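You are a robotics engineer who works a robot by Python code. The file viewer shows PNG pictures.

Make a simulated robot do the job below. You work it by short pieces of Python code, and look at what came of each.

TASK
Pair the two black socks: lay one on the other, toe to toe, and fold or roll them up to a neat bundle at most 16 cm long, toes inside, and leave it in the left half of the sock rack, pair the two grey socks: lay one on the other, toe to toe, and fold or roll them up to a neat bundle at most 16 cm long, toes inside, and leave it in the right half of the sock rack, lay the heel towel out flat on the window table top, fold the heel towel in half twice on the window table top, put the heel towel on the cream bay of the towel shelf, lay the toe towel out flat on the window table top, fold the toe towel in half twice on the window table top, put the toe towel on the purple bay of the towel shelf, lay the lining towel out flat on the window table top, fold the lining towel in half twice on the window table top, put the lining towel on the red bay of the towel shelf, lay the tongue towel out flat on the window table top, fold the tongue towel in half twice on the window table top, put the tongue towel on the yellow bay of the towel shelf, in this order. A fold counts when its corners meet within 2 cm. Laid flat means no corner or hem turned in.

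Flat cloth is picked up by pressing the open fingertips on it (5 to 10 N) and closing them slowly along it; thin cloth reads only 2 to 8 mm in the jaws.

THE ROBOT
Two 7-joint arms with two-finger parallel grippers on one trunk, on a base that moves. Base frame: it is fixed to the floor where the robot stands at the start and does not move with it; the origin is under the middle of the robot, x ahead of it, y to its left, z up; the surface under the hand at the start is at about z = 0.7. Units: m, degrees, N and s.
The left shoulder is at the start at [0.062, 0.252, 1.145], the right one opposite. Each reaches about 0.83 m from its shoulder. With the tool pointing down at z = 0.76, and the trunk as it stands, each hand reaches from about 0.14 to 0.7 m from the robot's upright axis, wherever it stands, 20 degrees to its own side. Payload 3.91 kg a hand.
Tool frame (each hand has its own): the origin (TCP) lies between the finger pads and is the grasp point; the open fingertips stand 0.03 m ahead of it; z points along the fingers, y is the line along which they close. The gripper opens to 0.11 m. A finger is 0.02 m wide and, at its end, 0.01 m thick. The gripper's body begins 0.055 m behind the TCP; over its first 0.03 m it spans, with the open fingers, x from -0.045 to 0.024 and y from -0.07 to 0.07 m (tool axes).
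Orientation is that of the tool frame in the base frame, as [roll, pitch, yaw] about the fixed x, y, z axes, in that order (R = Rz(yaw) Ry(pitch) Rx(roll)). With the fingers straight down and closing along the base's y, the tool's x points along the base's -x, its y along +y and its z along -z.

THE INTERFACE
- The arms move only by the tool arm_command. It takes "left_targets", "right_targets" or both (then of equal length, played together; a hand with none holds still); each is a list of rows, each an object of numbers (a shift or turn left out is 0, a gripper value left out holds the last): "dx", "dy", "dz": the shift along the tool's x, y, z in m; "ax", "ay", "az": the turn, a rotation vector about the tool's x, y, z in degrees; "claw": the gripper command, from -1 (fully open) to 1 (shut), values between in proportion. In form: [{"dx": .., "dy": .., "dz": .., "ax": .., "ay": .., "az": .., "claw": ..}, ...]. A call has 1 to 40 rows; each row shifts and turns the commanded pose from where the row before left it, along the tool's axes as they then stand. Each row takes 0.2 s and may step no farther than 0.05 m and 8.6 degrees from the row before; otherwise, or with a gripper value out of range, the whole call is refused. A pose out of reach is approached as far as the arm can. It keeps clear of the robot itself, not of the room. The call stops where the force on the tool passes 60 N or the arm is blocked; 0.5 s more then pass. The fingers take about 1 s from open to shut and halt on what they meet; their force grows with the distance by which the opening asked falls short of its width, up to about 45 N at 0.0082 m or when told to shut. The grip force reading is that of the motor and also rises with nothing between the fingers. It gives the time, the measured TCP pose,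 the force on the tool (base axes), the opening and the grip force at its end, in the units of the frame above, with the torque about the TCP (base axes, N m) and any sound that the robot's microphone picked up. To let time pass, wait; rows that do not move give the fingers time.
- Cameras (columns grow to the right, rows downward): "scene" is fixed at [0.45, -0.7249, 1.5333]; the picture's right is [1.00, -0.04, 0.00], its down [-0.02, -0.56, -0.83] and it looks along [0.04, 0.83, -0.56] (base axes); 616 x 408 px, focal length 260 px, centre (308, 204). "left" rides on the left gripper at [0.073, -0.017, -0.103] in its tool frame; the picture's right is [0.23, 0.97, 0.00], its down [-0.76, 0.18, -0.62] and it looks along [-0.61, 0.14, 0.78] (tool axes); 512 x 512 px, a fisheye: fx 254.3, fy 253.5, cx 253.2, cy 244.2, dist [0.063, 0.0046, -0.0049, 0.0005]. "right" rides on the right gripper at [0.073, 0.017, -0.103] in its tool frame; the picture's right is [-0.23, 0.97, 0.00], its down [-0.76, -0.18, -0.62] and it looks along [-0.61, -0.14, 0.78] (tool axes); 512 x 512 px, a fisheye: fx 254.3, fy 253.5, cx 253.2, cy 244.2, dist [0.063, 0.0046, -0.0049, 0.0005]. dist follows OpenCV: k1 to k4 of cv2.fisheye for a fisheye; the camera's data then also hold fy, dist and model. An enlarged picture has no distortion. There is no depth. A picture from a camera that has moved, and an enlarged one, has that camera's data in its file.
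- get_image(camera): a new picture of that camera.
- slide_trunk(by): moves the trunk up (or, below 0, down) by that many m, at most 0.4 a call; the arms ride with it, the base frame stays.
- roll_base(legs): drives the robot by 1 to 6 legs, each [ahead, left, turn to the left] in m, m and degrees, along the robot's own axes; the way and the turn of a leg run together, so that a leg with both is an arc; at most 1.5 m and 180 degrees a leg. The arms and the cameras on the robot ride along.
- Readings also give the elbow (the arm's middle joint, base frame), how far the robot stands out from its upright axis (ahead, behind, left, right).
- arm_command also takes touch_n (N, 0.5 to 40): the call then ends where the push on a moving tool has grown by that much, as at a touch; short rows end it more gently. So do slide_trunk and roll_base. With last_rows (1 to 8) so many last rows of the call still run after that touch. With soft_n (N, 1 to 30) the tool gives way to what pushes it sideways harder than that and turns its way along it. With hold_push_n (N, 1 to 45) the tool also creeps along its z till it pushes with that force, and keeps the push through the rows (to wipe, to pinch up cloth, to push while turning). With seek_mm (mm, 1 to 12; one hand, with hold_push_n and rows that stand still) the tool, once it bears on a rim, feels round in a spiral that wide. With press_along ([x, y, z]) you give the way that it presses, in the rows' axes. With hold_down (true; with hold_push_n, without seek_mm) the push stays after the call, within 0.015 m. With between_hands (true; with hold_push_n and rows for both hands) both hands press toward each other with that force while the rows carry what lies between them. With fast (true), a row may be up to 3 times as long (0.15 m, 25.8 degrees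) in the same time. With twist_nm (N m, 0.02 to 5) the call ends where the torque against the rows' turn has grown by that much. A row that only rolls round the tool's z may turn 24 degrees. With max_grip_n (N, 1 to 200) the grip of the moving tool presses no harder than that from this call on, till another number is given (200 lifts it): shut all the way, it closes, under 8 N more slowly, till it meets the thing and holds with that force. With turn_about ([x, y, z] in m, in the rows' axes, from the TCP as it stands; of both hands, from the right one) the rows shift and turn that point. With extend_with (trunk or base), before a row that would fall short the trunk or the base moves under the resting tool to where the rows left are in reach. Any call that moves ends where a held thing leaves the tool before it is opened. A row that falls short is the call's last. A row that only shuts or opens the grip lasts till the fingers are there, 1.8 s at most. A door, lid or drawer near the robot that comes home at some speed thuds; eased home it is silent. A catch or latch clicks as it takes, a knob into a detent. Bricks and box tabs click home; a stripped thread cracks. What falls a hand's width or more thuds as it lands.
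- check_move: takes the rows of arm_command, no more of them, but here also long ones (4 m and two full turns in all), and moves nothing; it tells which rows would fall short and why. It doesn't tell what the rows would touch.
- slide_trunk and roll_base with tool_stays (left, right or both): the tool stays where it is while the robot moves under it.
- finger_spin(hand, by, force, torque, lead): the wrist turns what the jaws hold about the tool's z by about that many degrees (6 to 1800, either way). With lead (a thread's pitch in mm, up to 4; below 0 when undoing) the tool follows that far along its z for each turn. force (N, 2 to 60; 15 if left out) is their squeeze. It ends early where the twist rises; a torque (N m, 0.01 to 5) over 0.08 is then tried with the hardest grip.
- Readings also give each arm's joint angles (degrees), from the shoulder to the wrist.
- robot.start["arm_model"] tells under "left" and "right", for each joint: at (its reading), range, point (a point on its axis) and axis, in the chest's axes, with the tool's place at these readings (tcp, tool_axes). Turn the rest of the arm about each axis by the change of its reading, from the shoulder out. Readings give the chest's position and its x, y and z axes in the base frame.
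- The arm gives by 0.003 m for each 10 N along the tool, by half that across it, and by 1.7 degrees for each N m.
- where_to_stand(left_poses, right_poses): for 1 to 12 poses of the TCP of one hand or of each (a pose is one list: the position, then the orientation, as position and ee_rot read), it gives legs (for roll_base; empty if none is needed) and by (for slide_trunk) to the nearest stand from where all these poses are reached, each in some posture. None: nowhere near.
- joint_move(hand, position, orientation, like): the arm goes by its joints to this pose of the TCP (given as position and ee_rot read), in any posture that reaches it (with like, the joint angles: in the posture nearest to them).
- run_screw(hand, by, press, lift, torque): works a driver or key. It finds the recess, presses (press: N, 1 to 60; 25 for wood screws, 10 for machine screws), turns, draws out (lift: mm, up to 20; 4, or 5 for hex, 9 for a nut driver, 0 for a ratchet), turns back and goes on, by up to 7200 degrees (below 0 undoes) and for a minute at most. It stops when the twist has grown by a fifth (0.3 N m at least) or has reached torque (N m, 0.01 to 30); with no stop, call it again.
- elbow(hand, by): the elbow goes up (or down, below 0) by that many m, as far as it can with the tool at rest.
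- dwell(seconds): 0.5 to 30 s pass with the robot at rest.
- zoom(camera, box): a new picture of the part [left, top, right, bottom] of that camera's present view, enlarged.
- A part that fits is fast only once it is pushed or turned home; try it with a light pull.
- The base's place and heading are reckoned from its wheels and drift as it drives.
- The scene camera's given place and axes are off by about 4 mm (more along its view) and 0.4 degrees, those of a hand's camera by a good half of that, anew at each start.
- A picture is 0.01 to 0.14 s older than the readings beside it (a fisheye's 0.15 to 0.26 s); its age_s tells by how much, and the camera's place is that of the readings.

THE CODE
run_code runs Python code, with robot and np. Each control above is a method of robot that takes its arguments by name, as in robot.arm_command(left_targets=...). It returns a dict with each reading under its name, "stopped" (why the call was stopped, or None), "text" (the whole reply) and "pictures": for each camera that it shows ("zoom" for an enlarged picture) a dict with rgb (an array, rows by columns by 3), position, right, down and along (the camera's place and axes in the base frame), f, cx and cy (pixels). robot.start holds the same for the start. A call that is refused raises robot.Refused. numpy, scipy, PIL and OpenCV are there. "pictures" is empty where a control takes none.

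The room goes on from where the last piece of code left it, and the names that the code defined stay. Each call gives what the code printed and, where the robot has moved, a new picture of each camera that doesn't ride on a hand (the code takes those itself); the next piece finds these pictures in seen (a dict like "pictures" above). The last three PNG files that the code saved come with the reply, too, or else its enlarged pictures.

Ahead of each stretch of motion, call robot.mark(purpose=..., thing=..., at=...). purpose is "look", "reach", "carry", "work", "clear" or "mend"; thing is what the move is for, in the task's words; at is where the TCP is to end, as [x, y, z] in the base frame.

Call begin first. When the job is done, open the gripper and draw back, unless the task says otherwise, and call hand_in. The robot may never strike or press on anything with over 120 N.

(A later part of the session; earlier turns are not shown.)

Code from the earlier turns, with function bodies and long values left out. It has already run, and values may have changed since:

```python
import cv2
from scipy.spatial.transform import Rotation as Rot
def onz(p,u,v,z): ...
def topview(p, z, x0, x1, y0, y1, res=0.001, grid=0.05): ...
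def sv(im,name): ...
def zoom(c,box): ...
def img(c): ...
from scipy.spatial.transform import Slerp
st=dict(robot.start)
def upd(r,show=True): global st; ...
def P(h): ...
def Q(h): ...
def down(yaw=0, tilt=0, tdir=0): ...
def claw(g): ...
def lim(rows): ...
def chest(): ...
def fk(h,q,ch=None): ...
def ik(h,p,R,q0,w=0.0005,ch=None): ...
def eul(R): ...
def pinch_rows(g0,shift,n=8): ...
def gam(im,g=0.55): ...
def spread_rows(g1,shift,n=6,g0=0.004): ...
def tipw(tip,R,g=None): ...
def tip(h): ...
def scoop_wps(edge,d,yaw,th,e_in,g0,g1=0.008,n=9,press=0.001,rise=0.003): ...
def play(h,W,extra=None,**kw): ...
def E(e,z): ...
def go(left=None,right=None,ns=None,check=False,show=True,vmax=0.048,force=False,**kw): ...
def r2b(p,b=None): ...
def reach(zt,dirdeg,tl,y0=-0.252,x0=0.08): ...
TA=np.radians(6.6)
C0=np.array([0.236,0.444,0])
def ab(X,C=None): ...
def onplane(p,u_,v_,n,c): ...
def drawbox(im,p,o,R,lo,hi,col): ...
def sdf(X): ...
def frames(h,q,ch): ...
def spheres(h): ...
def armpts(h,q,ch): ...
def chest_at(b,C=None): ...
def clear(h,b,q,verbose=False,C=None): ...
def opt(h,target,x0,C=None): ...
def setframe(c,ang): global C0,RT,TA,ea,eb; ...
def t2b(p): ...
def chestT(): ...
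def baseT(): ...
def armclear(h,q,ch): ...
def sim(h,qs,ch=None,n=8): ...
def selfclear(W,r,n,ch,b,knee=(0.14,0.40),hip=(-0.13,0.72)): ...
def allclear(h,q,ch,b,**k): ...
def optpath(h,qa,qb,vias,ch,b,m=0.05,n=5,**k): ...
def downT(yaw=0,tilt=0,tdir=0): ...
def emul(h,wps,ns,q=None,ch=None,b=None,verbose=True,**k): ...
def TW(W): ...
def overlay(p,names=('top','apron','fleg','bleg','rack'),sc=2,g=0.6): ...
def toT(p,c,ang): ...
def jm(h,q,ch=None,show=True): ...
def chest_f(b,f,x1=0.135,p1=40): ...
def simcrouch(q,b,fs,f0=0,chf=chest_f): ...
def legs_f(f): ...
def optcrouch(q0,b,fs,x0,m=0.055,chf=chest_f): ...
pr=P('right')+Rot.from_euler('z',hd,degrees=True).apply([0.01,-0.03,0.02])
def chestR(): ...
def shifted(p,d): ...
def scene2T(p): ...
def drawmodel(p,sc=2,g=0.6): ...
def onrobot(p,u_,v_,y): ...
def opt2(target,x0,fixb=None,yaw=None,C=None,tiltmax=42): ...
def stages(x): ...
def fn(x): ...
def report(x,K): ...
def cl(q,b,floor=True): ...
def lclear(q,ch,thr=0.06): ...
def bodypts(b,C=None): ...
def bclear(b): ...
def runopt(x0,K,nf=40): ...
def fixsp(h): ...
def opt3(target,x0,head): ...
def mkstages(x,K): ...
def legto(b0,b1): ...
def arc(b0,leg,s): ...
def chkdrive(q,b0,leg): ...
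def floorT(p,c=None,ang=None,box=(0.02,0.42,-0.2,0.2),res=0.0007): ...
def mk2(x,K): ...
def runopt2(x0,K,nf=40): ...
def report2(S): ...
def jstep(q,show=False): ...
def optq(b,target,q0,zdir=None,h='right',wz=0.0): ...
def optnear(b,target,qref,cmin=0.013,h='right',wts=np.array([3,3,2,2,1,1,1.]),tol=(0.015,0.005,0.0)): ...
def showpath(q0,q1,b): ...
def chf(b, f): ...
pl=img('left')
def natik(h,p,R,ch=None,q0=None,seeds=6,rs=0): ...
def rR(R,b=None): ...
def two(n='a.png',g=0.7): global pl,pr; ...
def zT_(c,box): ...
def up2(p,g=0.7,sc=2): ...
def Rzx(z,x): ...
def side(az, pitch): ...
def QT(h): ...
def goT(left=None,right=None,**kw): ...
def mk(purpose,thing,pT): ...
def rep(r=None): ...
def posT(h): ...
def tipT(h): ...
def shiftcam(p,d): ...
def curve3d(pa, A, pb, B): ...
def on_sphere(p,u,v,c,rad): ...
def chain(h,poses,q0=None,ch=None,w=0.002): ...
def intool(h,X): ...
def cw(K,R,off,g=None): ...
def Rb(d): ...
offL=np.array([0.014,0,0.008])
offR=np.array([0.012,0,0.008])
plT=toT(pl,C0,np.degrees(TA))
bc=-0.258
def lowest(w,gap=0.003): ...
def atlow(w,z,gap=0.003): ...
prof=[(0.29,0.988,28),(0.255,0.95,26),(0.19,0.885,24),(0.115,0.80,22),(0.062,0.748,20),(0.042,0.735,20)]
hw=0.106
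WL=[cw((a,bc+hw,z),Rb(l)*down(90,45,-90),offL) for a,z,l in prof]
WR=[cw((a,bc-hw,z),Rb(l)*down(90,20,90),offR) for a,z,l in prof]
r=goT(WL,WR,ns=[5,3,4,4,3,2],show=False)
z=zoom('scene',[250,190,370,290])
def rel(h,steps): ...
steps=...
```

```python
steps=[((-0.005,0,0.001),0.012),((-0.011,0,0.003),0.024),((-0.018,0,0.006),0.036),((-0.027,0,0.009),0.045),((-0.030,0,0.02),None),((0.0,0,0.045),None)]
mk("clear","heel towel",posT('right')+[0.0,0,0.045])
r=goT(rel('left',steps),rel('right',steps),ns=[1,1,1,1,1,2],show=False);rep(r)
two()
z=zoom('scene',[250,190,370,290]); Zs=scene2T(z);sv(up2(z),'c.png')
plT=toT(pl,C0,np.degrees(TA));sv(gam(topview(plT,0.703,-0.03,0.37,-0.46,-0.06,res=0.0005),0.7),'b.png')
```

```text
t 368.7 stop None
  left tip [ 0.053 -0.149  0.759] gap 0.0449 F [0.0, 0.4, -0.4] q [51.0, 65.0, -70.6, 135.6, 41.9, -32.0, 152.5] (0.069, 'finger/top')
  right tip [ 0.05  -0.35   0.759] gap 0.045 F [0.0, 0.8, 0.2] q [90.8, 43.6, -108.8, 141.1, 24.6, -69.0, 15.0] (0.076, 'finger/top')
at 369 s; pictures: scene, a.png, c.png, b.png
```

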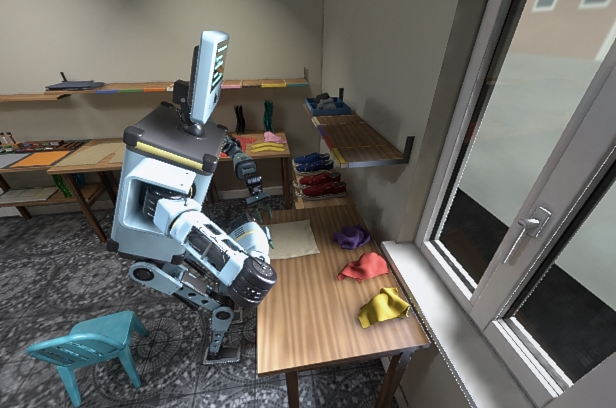

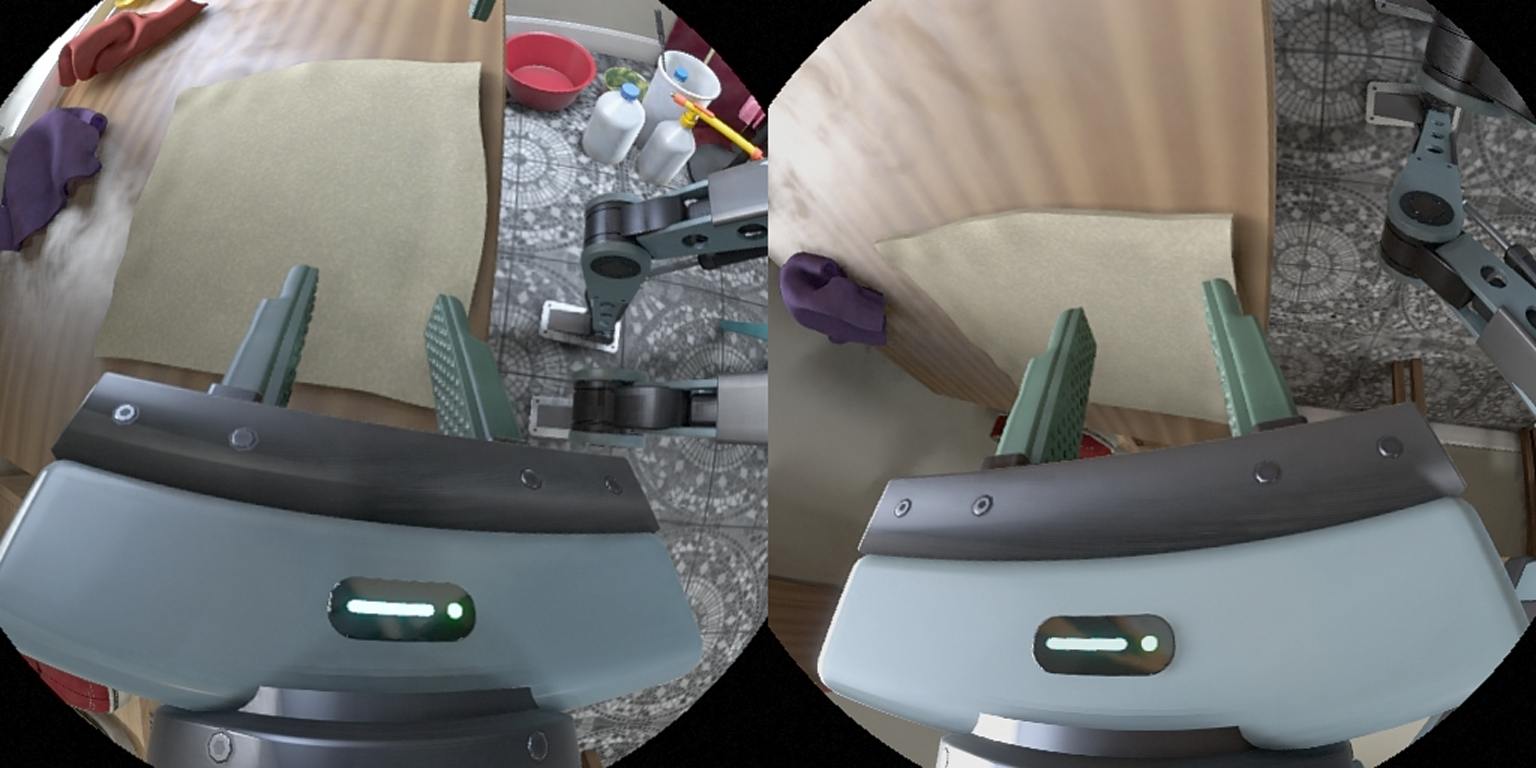

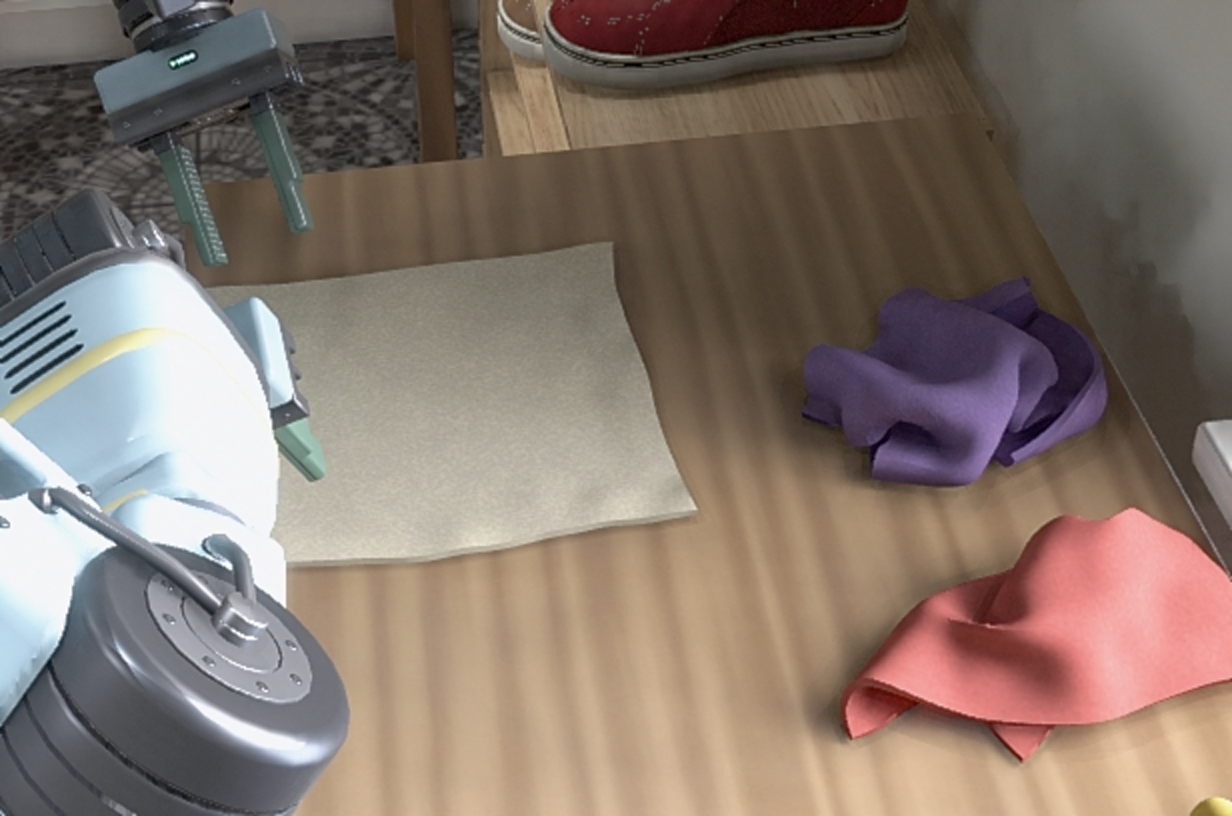

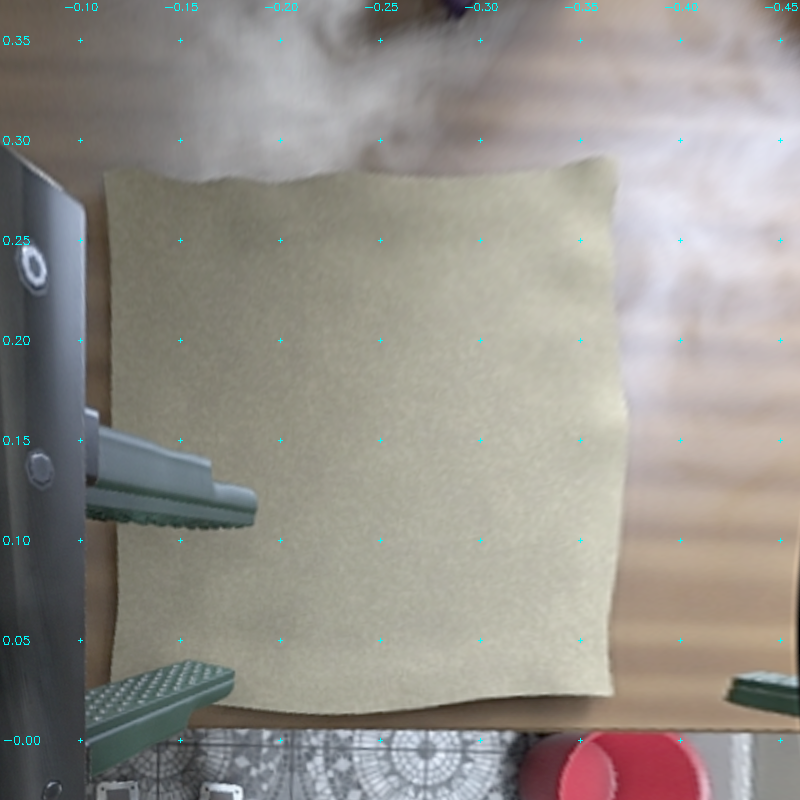

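```python
print(onz(Zs,612/2,243/2,0.703),onz(Zs,695/2,512/2,0.703))
prT=toT(pr,C0,np.degrees(TA));print(onz(prT,(1232-768)/1.5,214/1.5,0.703),onz(prT,(875-768)/1.5,243/1.5,0.703),onz(prT,(1272-768)/1.5,214/1.5,0.70))
RLp=down(90,12,-90);RRp=down(90,8,90)
WL=[tipw((0.15,-0.14,0.775),down(90,30,-90),0.036),tipw((0.262,-0.133,0.745),RLp)]
WR=[tipw((0.15,-0.35,0.775),Rb(10)*down(90,14,90),0.036),tipw((0.268,-0.347,0.745),RRp)]
goT(WL,WR,ns=[4,4],check=True)
```

```text
[ 0.26837096 -0.11491007  0.703     ] [ 0.27377255 -0.3599589   0.703     ]
[ 0.0223387  -0.34964058  0.703     ] [ 0.29961551 -0.34571711  0.703     ] [ 0.00410583 -0.34826939  0.7       ]
[4, 4] every row is in reach
at 369 s; pictures: scene
```

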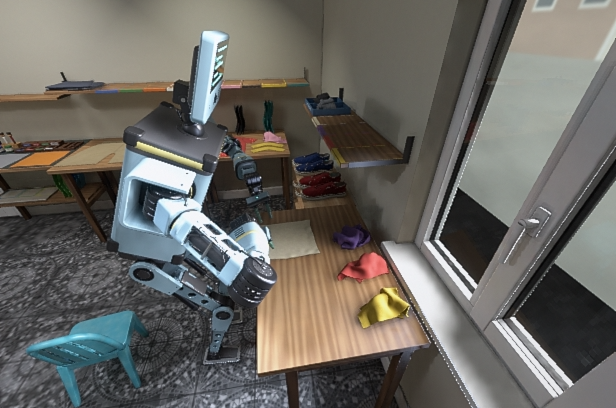

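```python
WL=[tipw((0.15,-0.14,0.775),down(90,30,-90),0.036),tipw((0.258,-0.133,0.745),RLp)]
WR=[tipw((0.15,-0.345,0.775),Rb(10)*down(90,14,90),0.036),tipw((0.262,-0.337,0.745),RRp)]
mk("reach","heel towel",WR[-1][0])
r=goT(WL,WR,ns=[4,4],show=False);rep(r)
def tops(z=0.705,box=(-0.02,0.36,-0.44,-0.04),res=0.0005,n='b.png',g=0.7):
    global pl,pr,plT,prT
    pl=img('left');pr=img('right');plT=toT(pl,C0,np.degrees(TA));prT=toT(pr,C0,np.degrees(TA))
    sv(gam(np.hstack([topview(plT,z,*box,res=res),topview(prT,z,*box,res=res)]),g),n)
tops()
sv(cv2.resize(gam(np.hstack([pl['rgb'],pr['rgb']]),0.7),None,fx=1.5,fy=1.5,interpolation=cv2.INTER_CUBIC),'a.png')
```

```text
t 370.8 stop None
  left tip [ 0.258 -0.133  0.747] gap 0.036 F [-0.1, -0.2, 0.7] q [84.9, 33.8, -72.9, 91.4, 70.7, -78.7, 144.1] (0.076, 'finger/top')
  right tip [ 0.261 -0.337  0.744] gap 0.036 F [0.3, -0.3, -0.6] q [104.0, 22.2, -100.2, 83.7, 83.1, -66.8, -28.4] (0.074, 'finger/top')
at 371 s; pictures: scene, b.png, a.png
```

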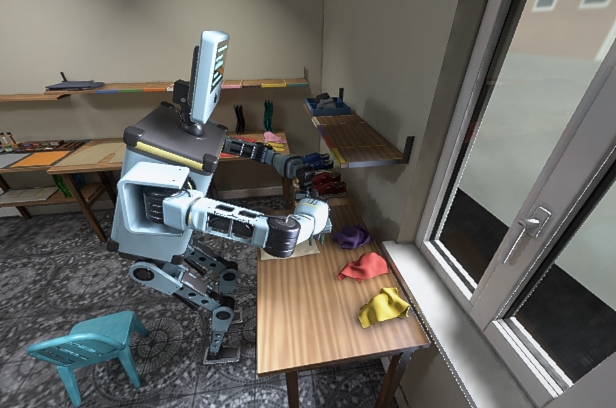

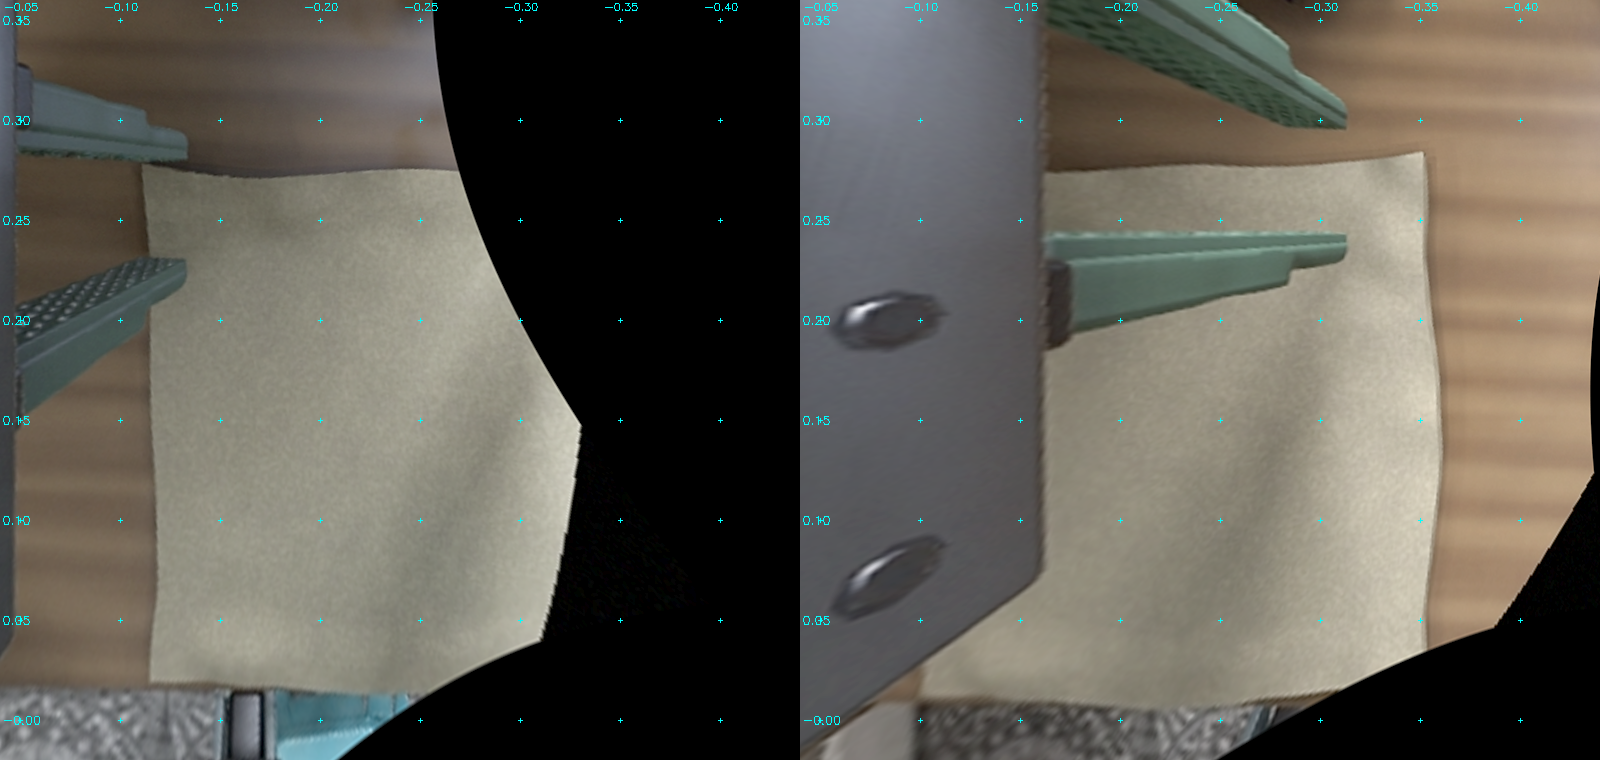

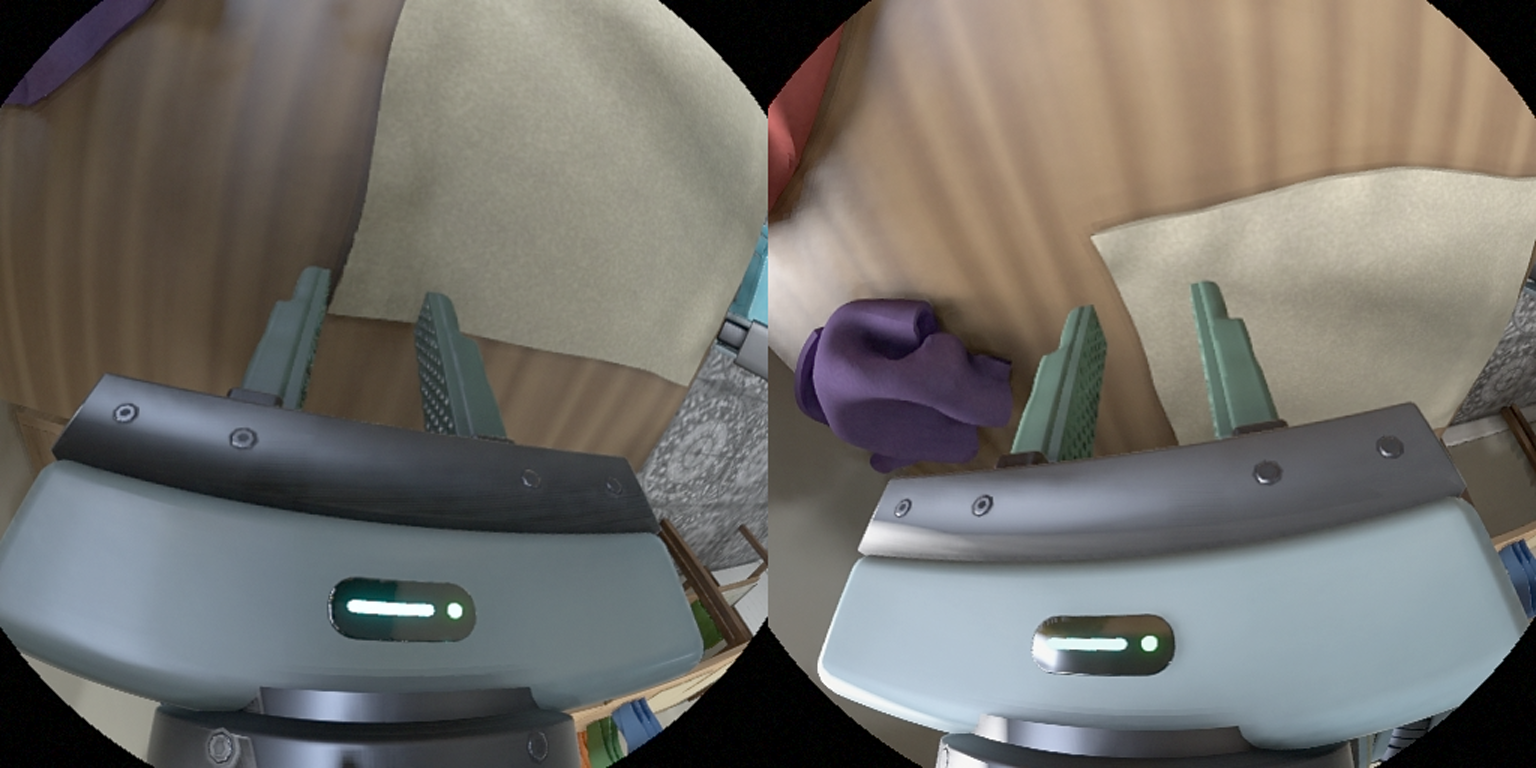

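```python
WL=[tipw((0.252,-0.128,0.708),RLp)];WR=[tipw((0.259,-0.335,0.707),RRp)]
r=goT(WL,WR,ns=[3],show=False)
mk("work","heel towel",WR[-1][0])
rows=[dict(claw=claw(0.036))]*3+pinch_rows(0.036,0.015,7)
r=upd(robot.arm_command(left_targets=rows,right_targets=rows,hold_push_n=7),False);rep(r)
zl=zT_('left',[170,110,340,280]);zr=zT_('right',[160,110,330,280]);sv(np.hstack([up2(zl,sc=1.5),up2(zr,sc=1.5)]),'a.png')
```

```text
t 379.0 stop None
  left tip [ 0.24  -0.129  0.705] gap 0.0055 F [1.7, 0.3, 6.7] q [80.0, 34.5, -74.0, 92.2, 66.2, -74.9, 145.0] (0.033, 'finger/top')
  right tip [ 0.246 -0.334  0.704] gap 0.0056 F [0.9, 0.9, 8.1] q [100.4, 21.7, -102.5, 83.8, 78.9, -62.8, -25.7] (0.033, 'finger/top')
at 379 s; pictures: scene, a.png
```

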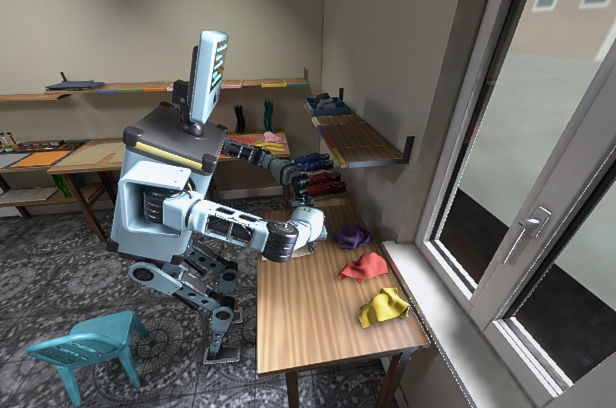

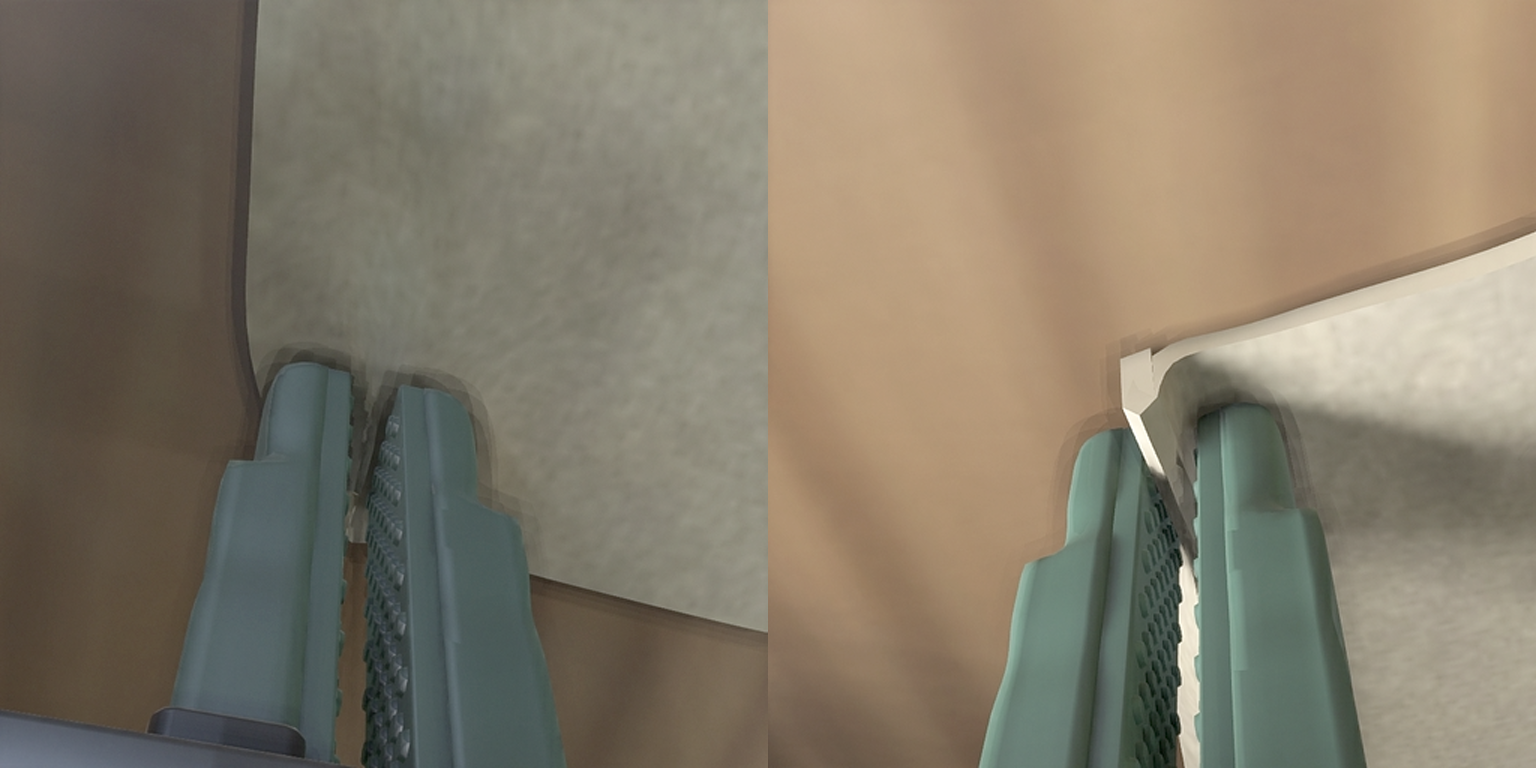

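```python
def arcw(t0,t1,R0,R1,h,n=6):
    sl=Slerp([0,1],Rot.concatenate([R0,R1]));W=[]
    for i in range(1,n+1):
        f=i/n;u=(1-np.cos(np.pi*f))/2;p_=np.array(t0)*(1-u)+np.array(t1)*u;p_[2]+=h*np.sin(np.pi*f);W.append(tipw(p_,sl(f)))
    return W
WL=arcw(tipT('left'),(0.064,-0.131,0.720),QT('left'),Rb(20)*down(90,20,-90),0.075)
WR=arcw(tipT('right'),(0.066,-0.334,0.719),QT('right'),Rb(20)*down(90,12,90),0.075)
mk("work","heel towel",WR[-1][0])
r=goT(WL,WR,ns=[2]*6,show=False);rep(r)
tops(0.707)
sv(cv2.resize(gam(np.hstack([pl['rgb'],pr['rgb']]),0.7),None,fx=1.5,fy=1.5,interpolation=cv2.INTER_CUBIC),'a.png')
```

```text
t 381.9 stop None
  left tip [ 0.061 -0.129  0.718] gap 0.0026 F [0.1, -0.4, 1.6] q [45.7, 52.4, -65.5, 137.1, 23.6, -68.2, 162.9] (0.036, 'finger/top')
  right tip [ 0.065 -0.336  0.718] gap 0.0054 F [0.0, 1.2, 0.9] q [93.5, 32.4, -114.5, 131.9, 26.3, -73.5, 20.8] (0.036, 'finger/top')
at 382 s; pictures: scene, b.png, a.png
```

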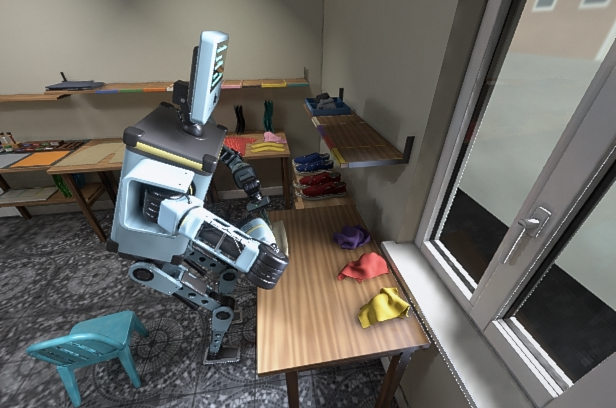

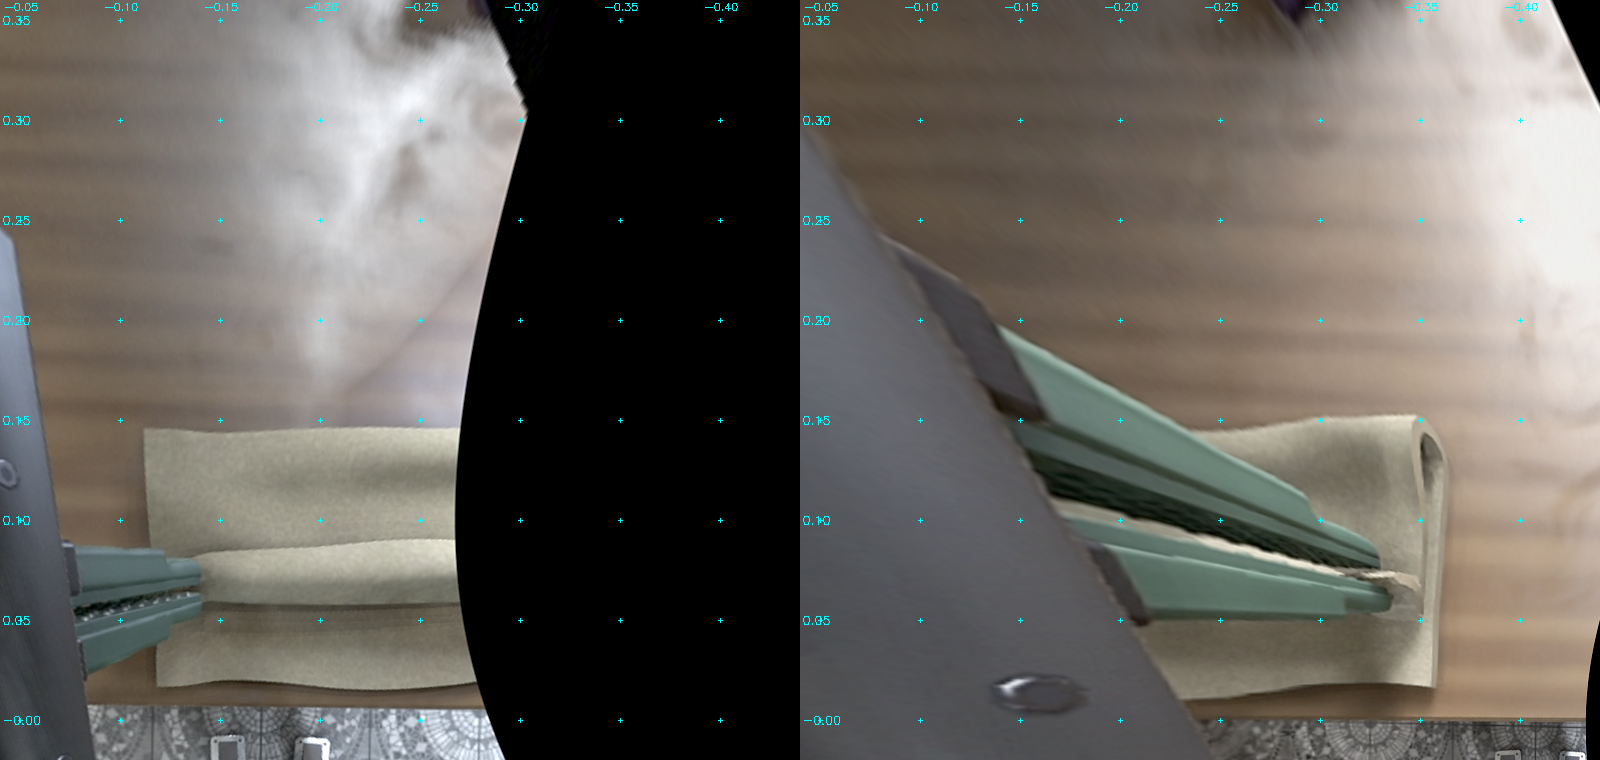

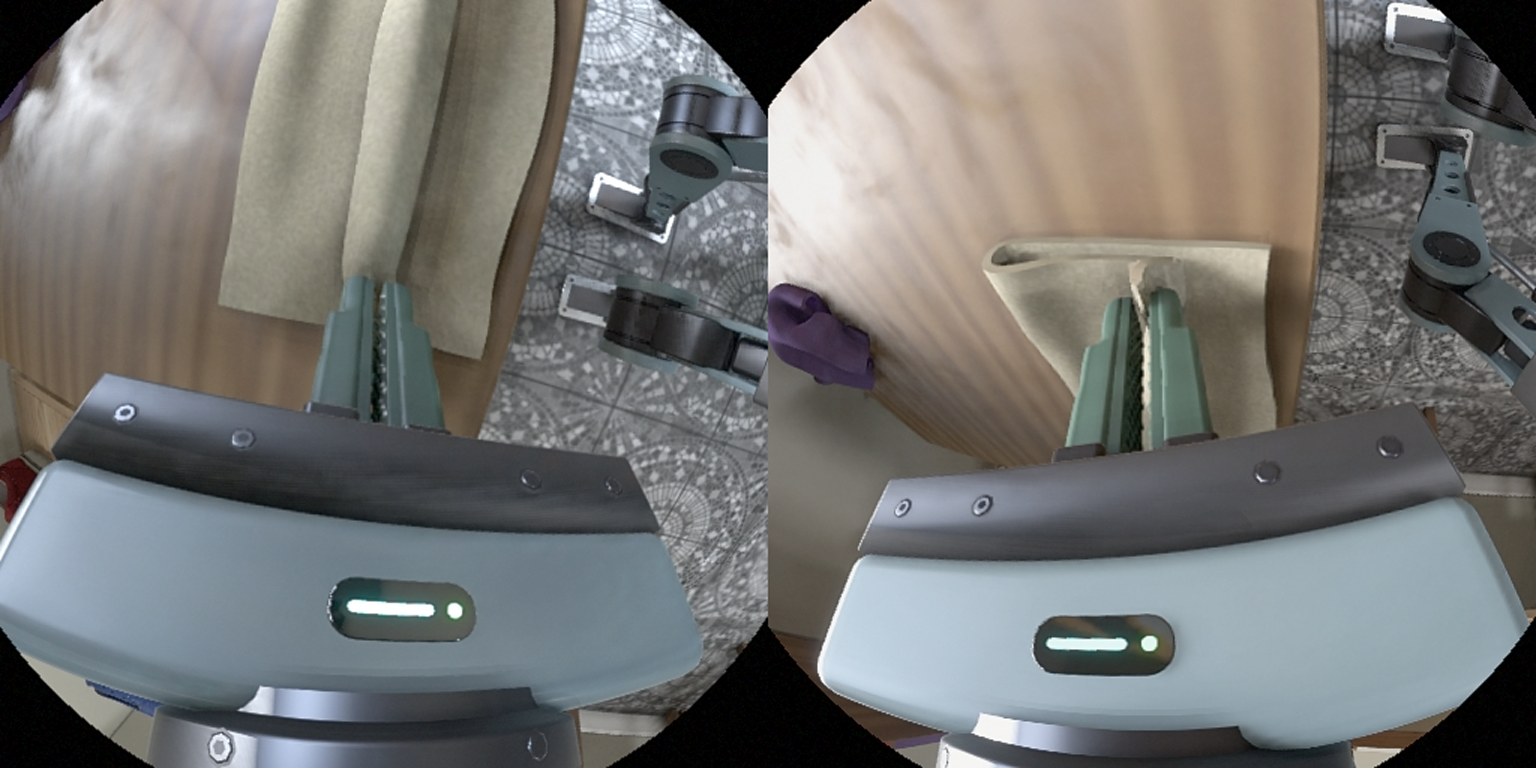

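```python
def opening(h,t1,R1,g1,n=5,g0=0.004):
    t0=tipT(h);sl=Slerp([0,1],Rot.concatenate([QT(h),R1]))
    return [tipw(t0+(np.array(t1)-t0)*(i+1)/n,sl((i+1)/n),g0+(g1-g0)*(i+1)/n) for i in range(n)]
WL=opening('left',(0.058,-0.131,0.722),Rb(5)*down(90,15,-90),0.075)
WR=opening('right',(0.058,-0.336,0.722),Rb(5)*down(90,12,90),0.075)
mk("clear","heel towel",WR[-1][0])
r=goT(WL,WR,ns=[1]*5,show=False);rep(r)
tops(0.709)
sv(cv2.resize(gam(np.hstack([pl['rgb'],pr['rgb']]),0.7),None,fx=1.5,fy=1.5,interpolation=cv2.INTER_CUBIC),'a.png')
```

```text
t 383.4 stop None
  left tip [ 0.059 -0.133  0.72 ] gap 0.0752 F [0.5, -0.5, 0.2] q [50.4, 45.2, -59.9, 132.0, 42.7, -83.3, 160.7] (0.047, 'finger/top')
  right tip [ 0.058 -0.336  0.721] gap 0.0754 F [1.0, -0.2, -0.1] q [97.5, 33.4, -110.7, 127.5, 48.9, -65.9, 12.1] (0.048, 'finger/top')
at 383 s; pictures: scene, b.png, a.png
```

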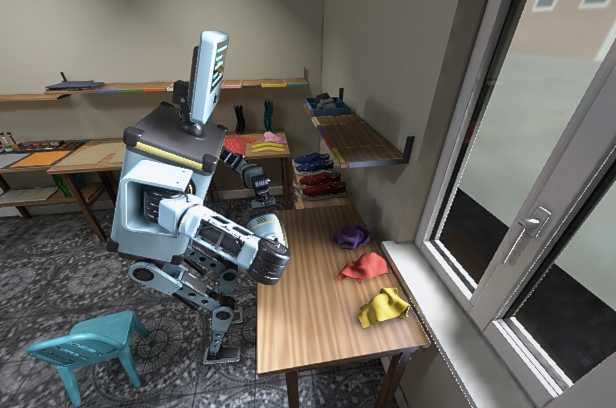

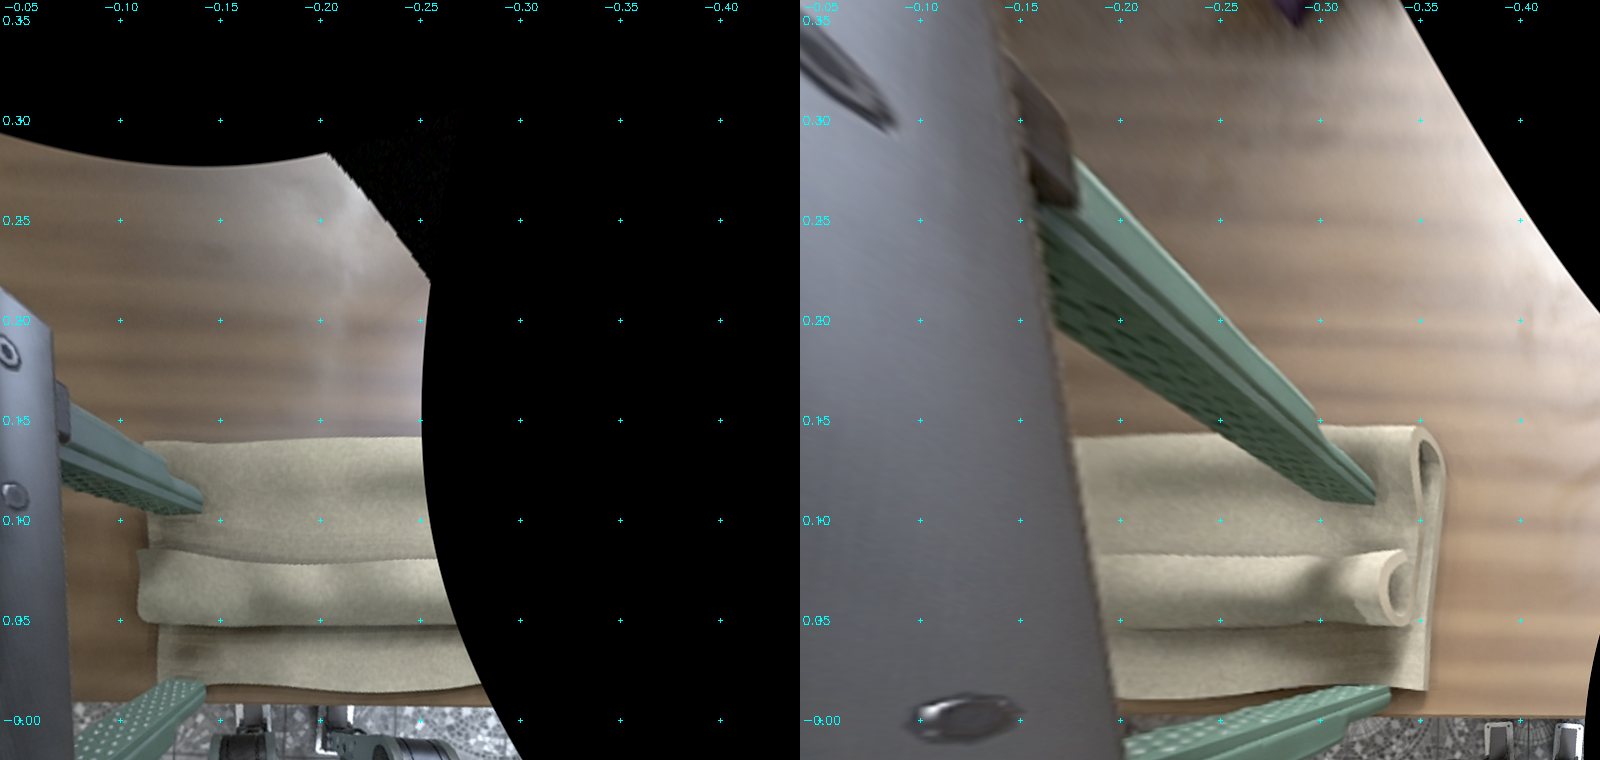

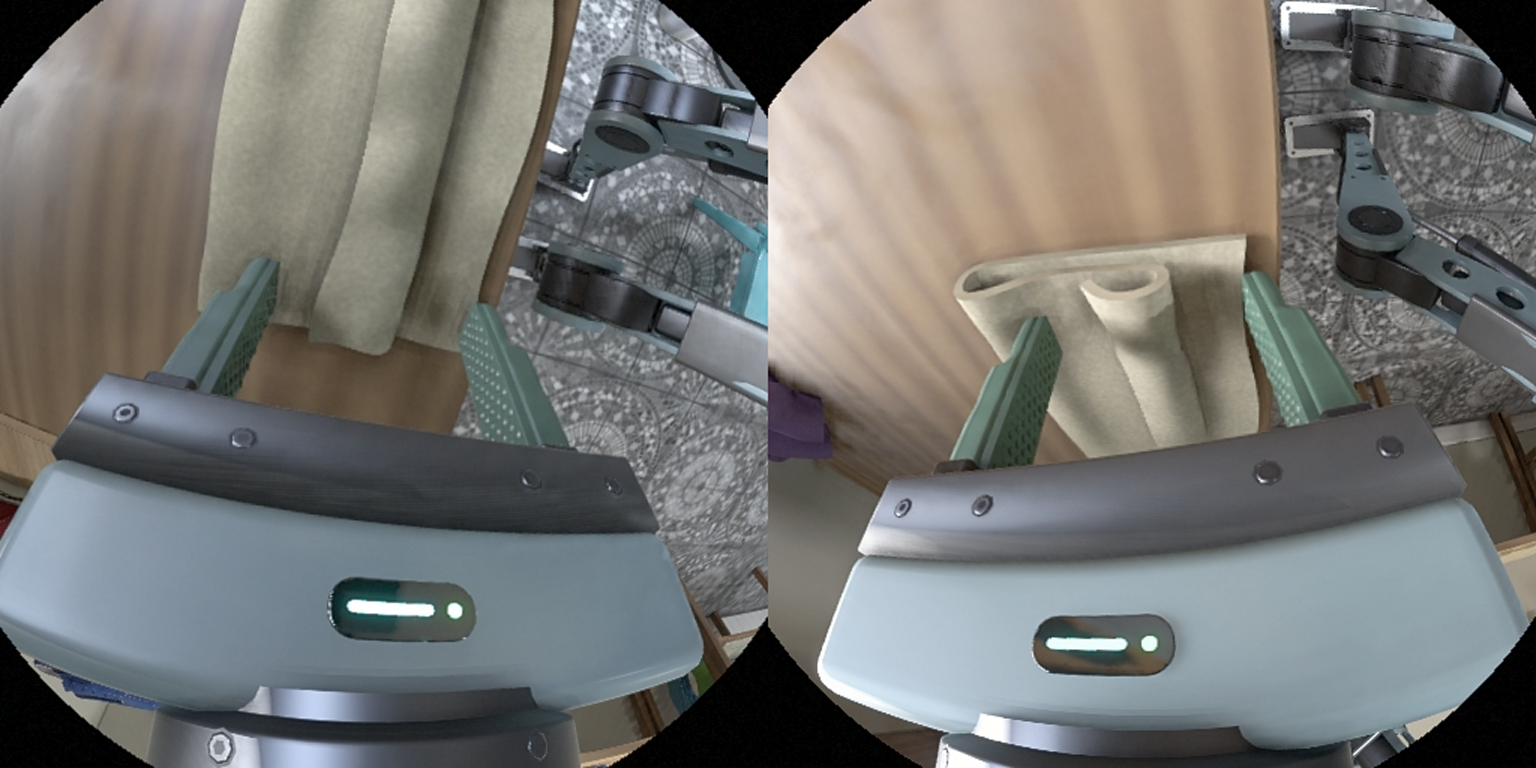

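```python
RL0=down(90,15,-90);RR0=down(90,12,90)
def sw(b,R): 
    W=[]
    for face,g,z in [(0.093,0.07,0.7145),(0.08,0.066,0.7145),(0.067,0.061,0.7145),(0.054,0.056,0.7145),(0.042,0.05,0.716),(0.035,0.048,0.724),(0.05,0.048,0.745),(0.075,0.048,0.76)]:
        W.append(tipw((face-g/2,b,z),R,g))
    return W
WL=sw(-0.133,RL0);WR=sw(-0.334,RR0)
mk("mend","heel towel",WR[-3][0])
r=goT(WL,WR,ns=[2,1,1,1,1,1,1,1],show=False);rep(r)
tops(0.709)
sv(cv2.resize(gam(np.hstack([pl['rgb'],pr['rgb']]),0.7),None,fx=1.5,fy=1.5,interpolation=cv2.INTER_CUBIC),'a.png')
```

```text
t 385.8 stop None
  left tip [ 0.051 -0.133  0.759] gap 0.0476 F [0.6, 0.8, 0.6] q [54.2, 44.8, -56.8, 135.3, 52.8, -90.3, 163.6] (0.088, 'finger/top')
  right tip [ 0.052 -0.334  0.761] gap 0.0474 F [-0.7, -0.2, -0.2] q [102.0, 34.3, -107.2, 129.6, 61.6, -66.9, 9.7] (0.089, 'finger/top')
at 386 s; pictures: scene, b.png, a.png
```

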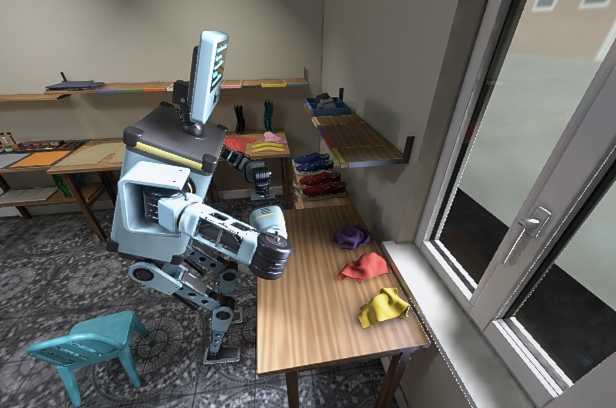

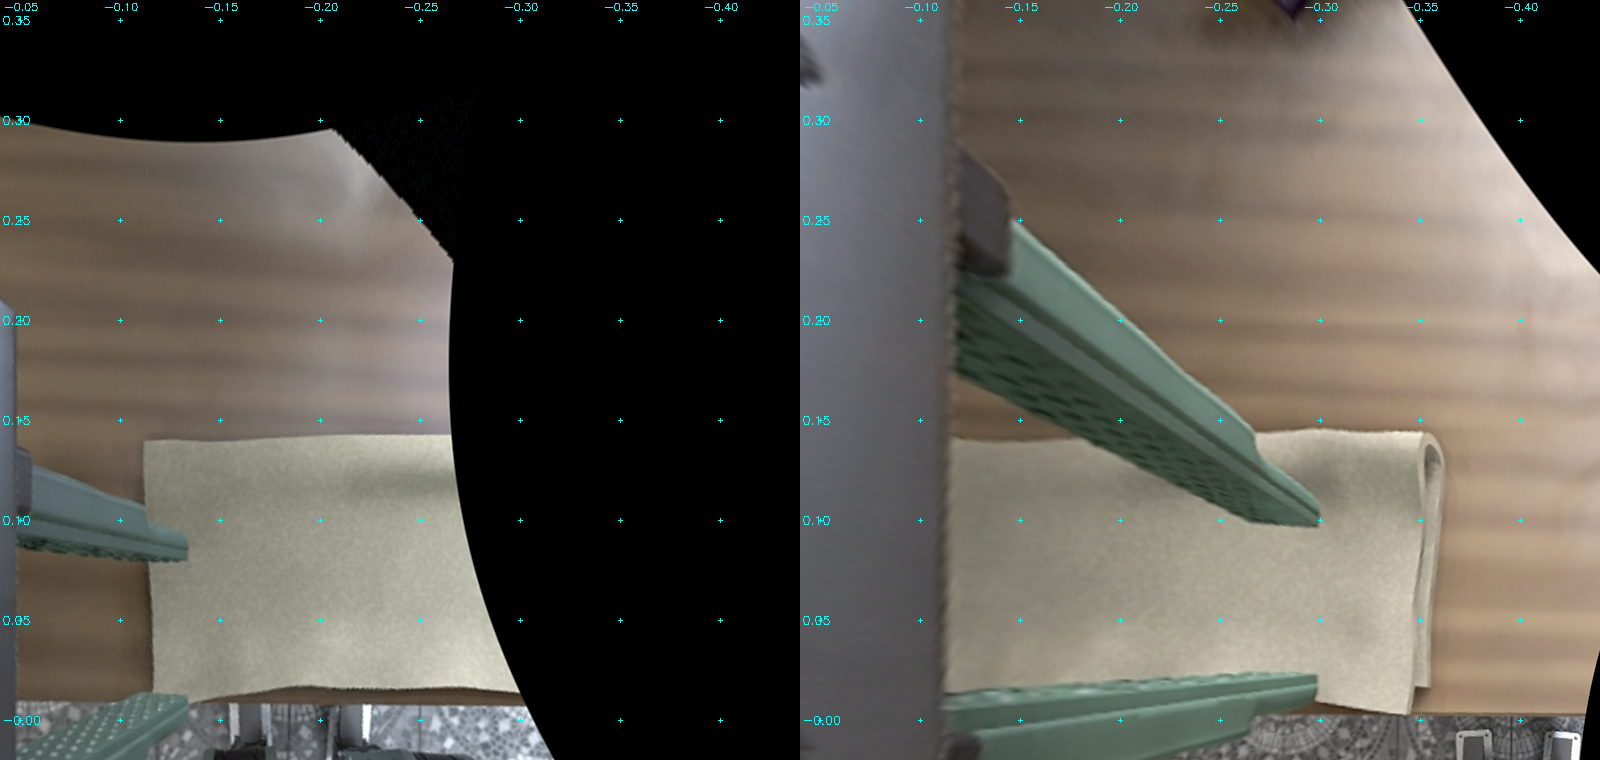

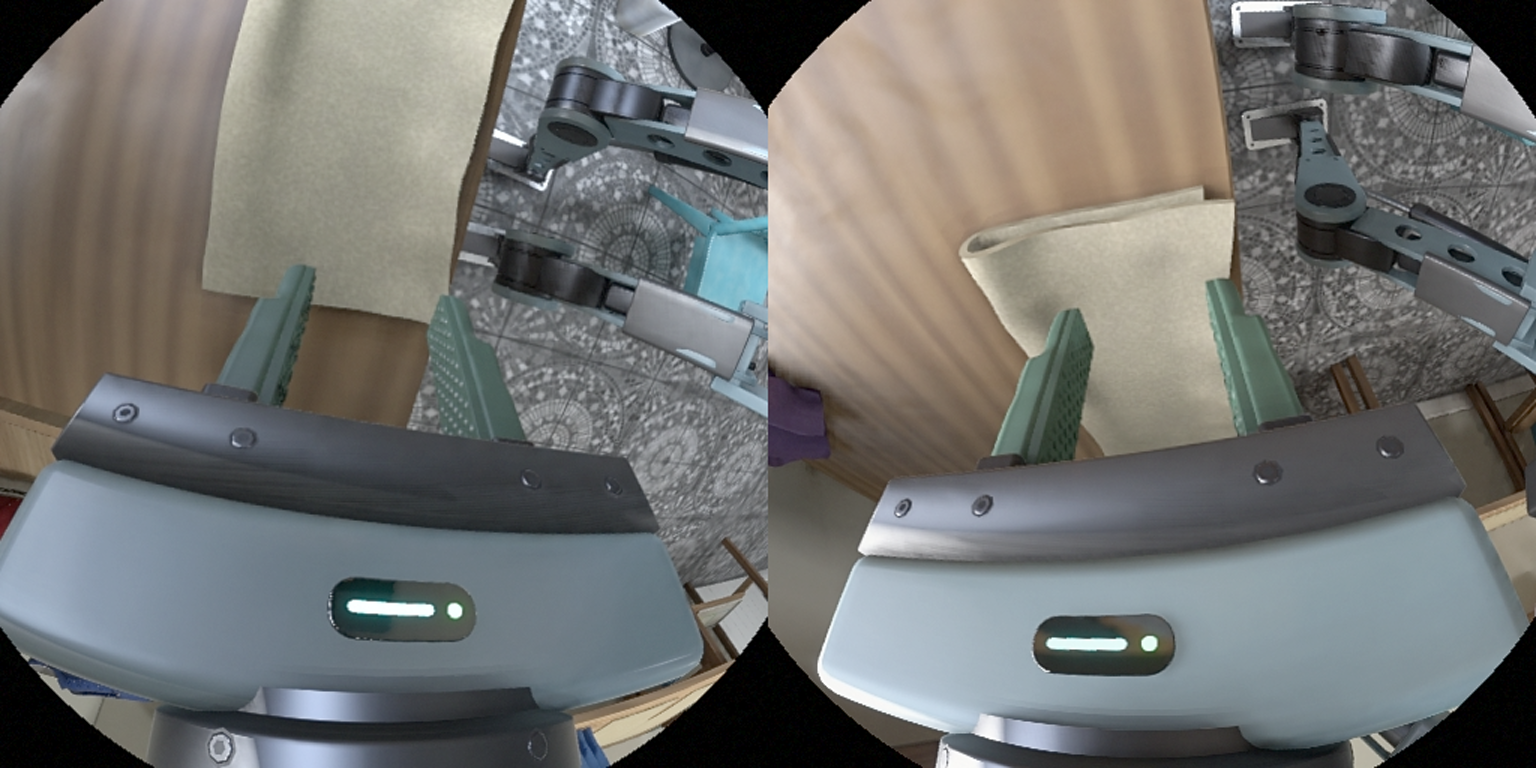

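```python
WL=[tipw((0.070,-0.140,0.713),RL0)];WR=[tipw((0.070,-0.327,0.713),RR0)]
mk("work","heel towel",WR[-1][0])
r=goT(WL,WR,ns=[3],show=False)
rows=[{}]*2+[dict(dy=-0.003)]*4+[{}]
rows=[dict(x,dx=0.0) for x in rows]
r=upd(robot.arm_command(left_targets=rows,right_targets=rows,hold_push_n=2.5),False);rep(r)
tops(0.709)
sv(cv2.resize(gam(np.hstack([pl['rgb'],pr['rgb']]),0.7),None,fx=1.5,fy=1.5,interpolation=cv2.INTER_CUBIC),'a.png')
```

```text
t 388.5 stop None
  left tip [ 0.081 -0.14   0.71 ] gap 0.0476 F [-1.1, 0.0, 1.5] q [53.2, 41.3, -58.3, 124.2, 49.8, -84.8, 156.9] (0.038, 'finger/top')
  right tip [ 0.08  -0.327  0.71 ] gap 0.0474 F [-0.1, -1.2, 2.1] q [98.7, 31.3, -109.7, 119.0, 59.7, -61.4, 4.1] (0.037, 'finger/top')
at 388 s; pictures: scene, b.png, a.png
```

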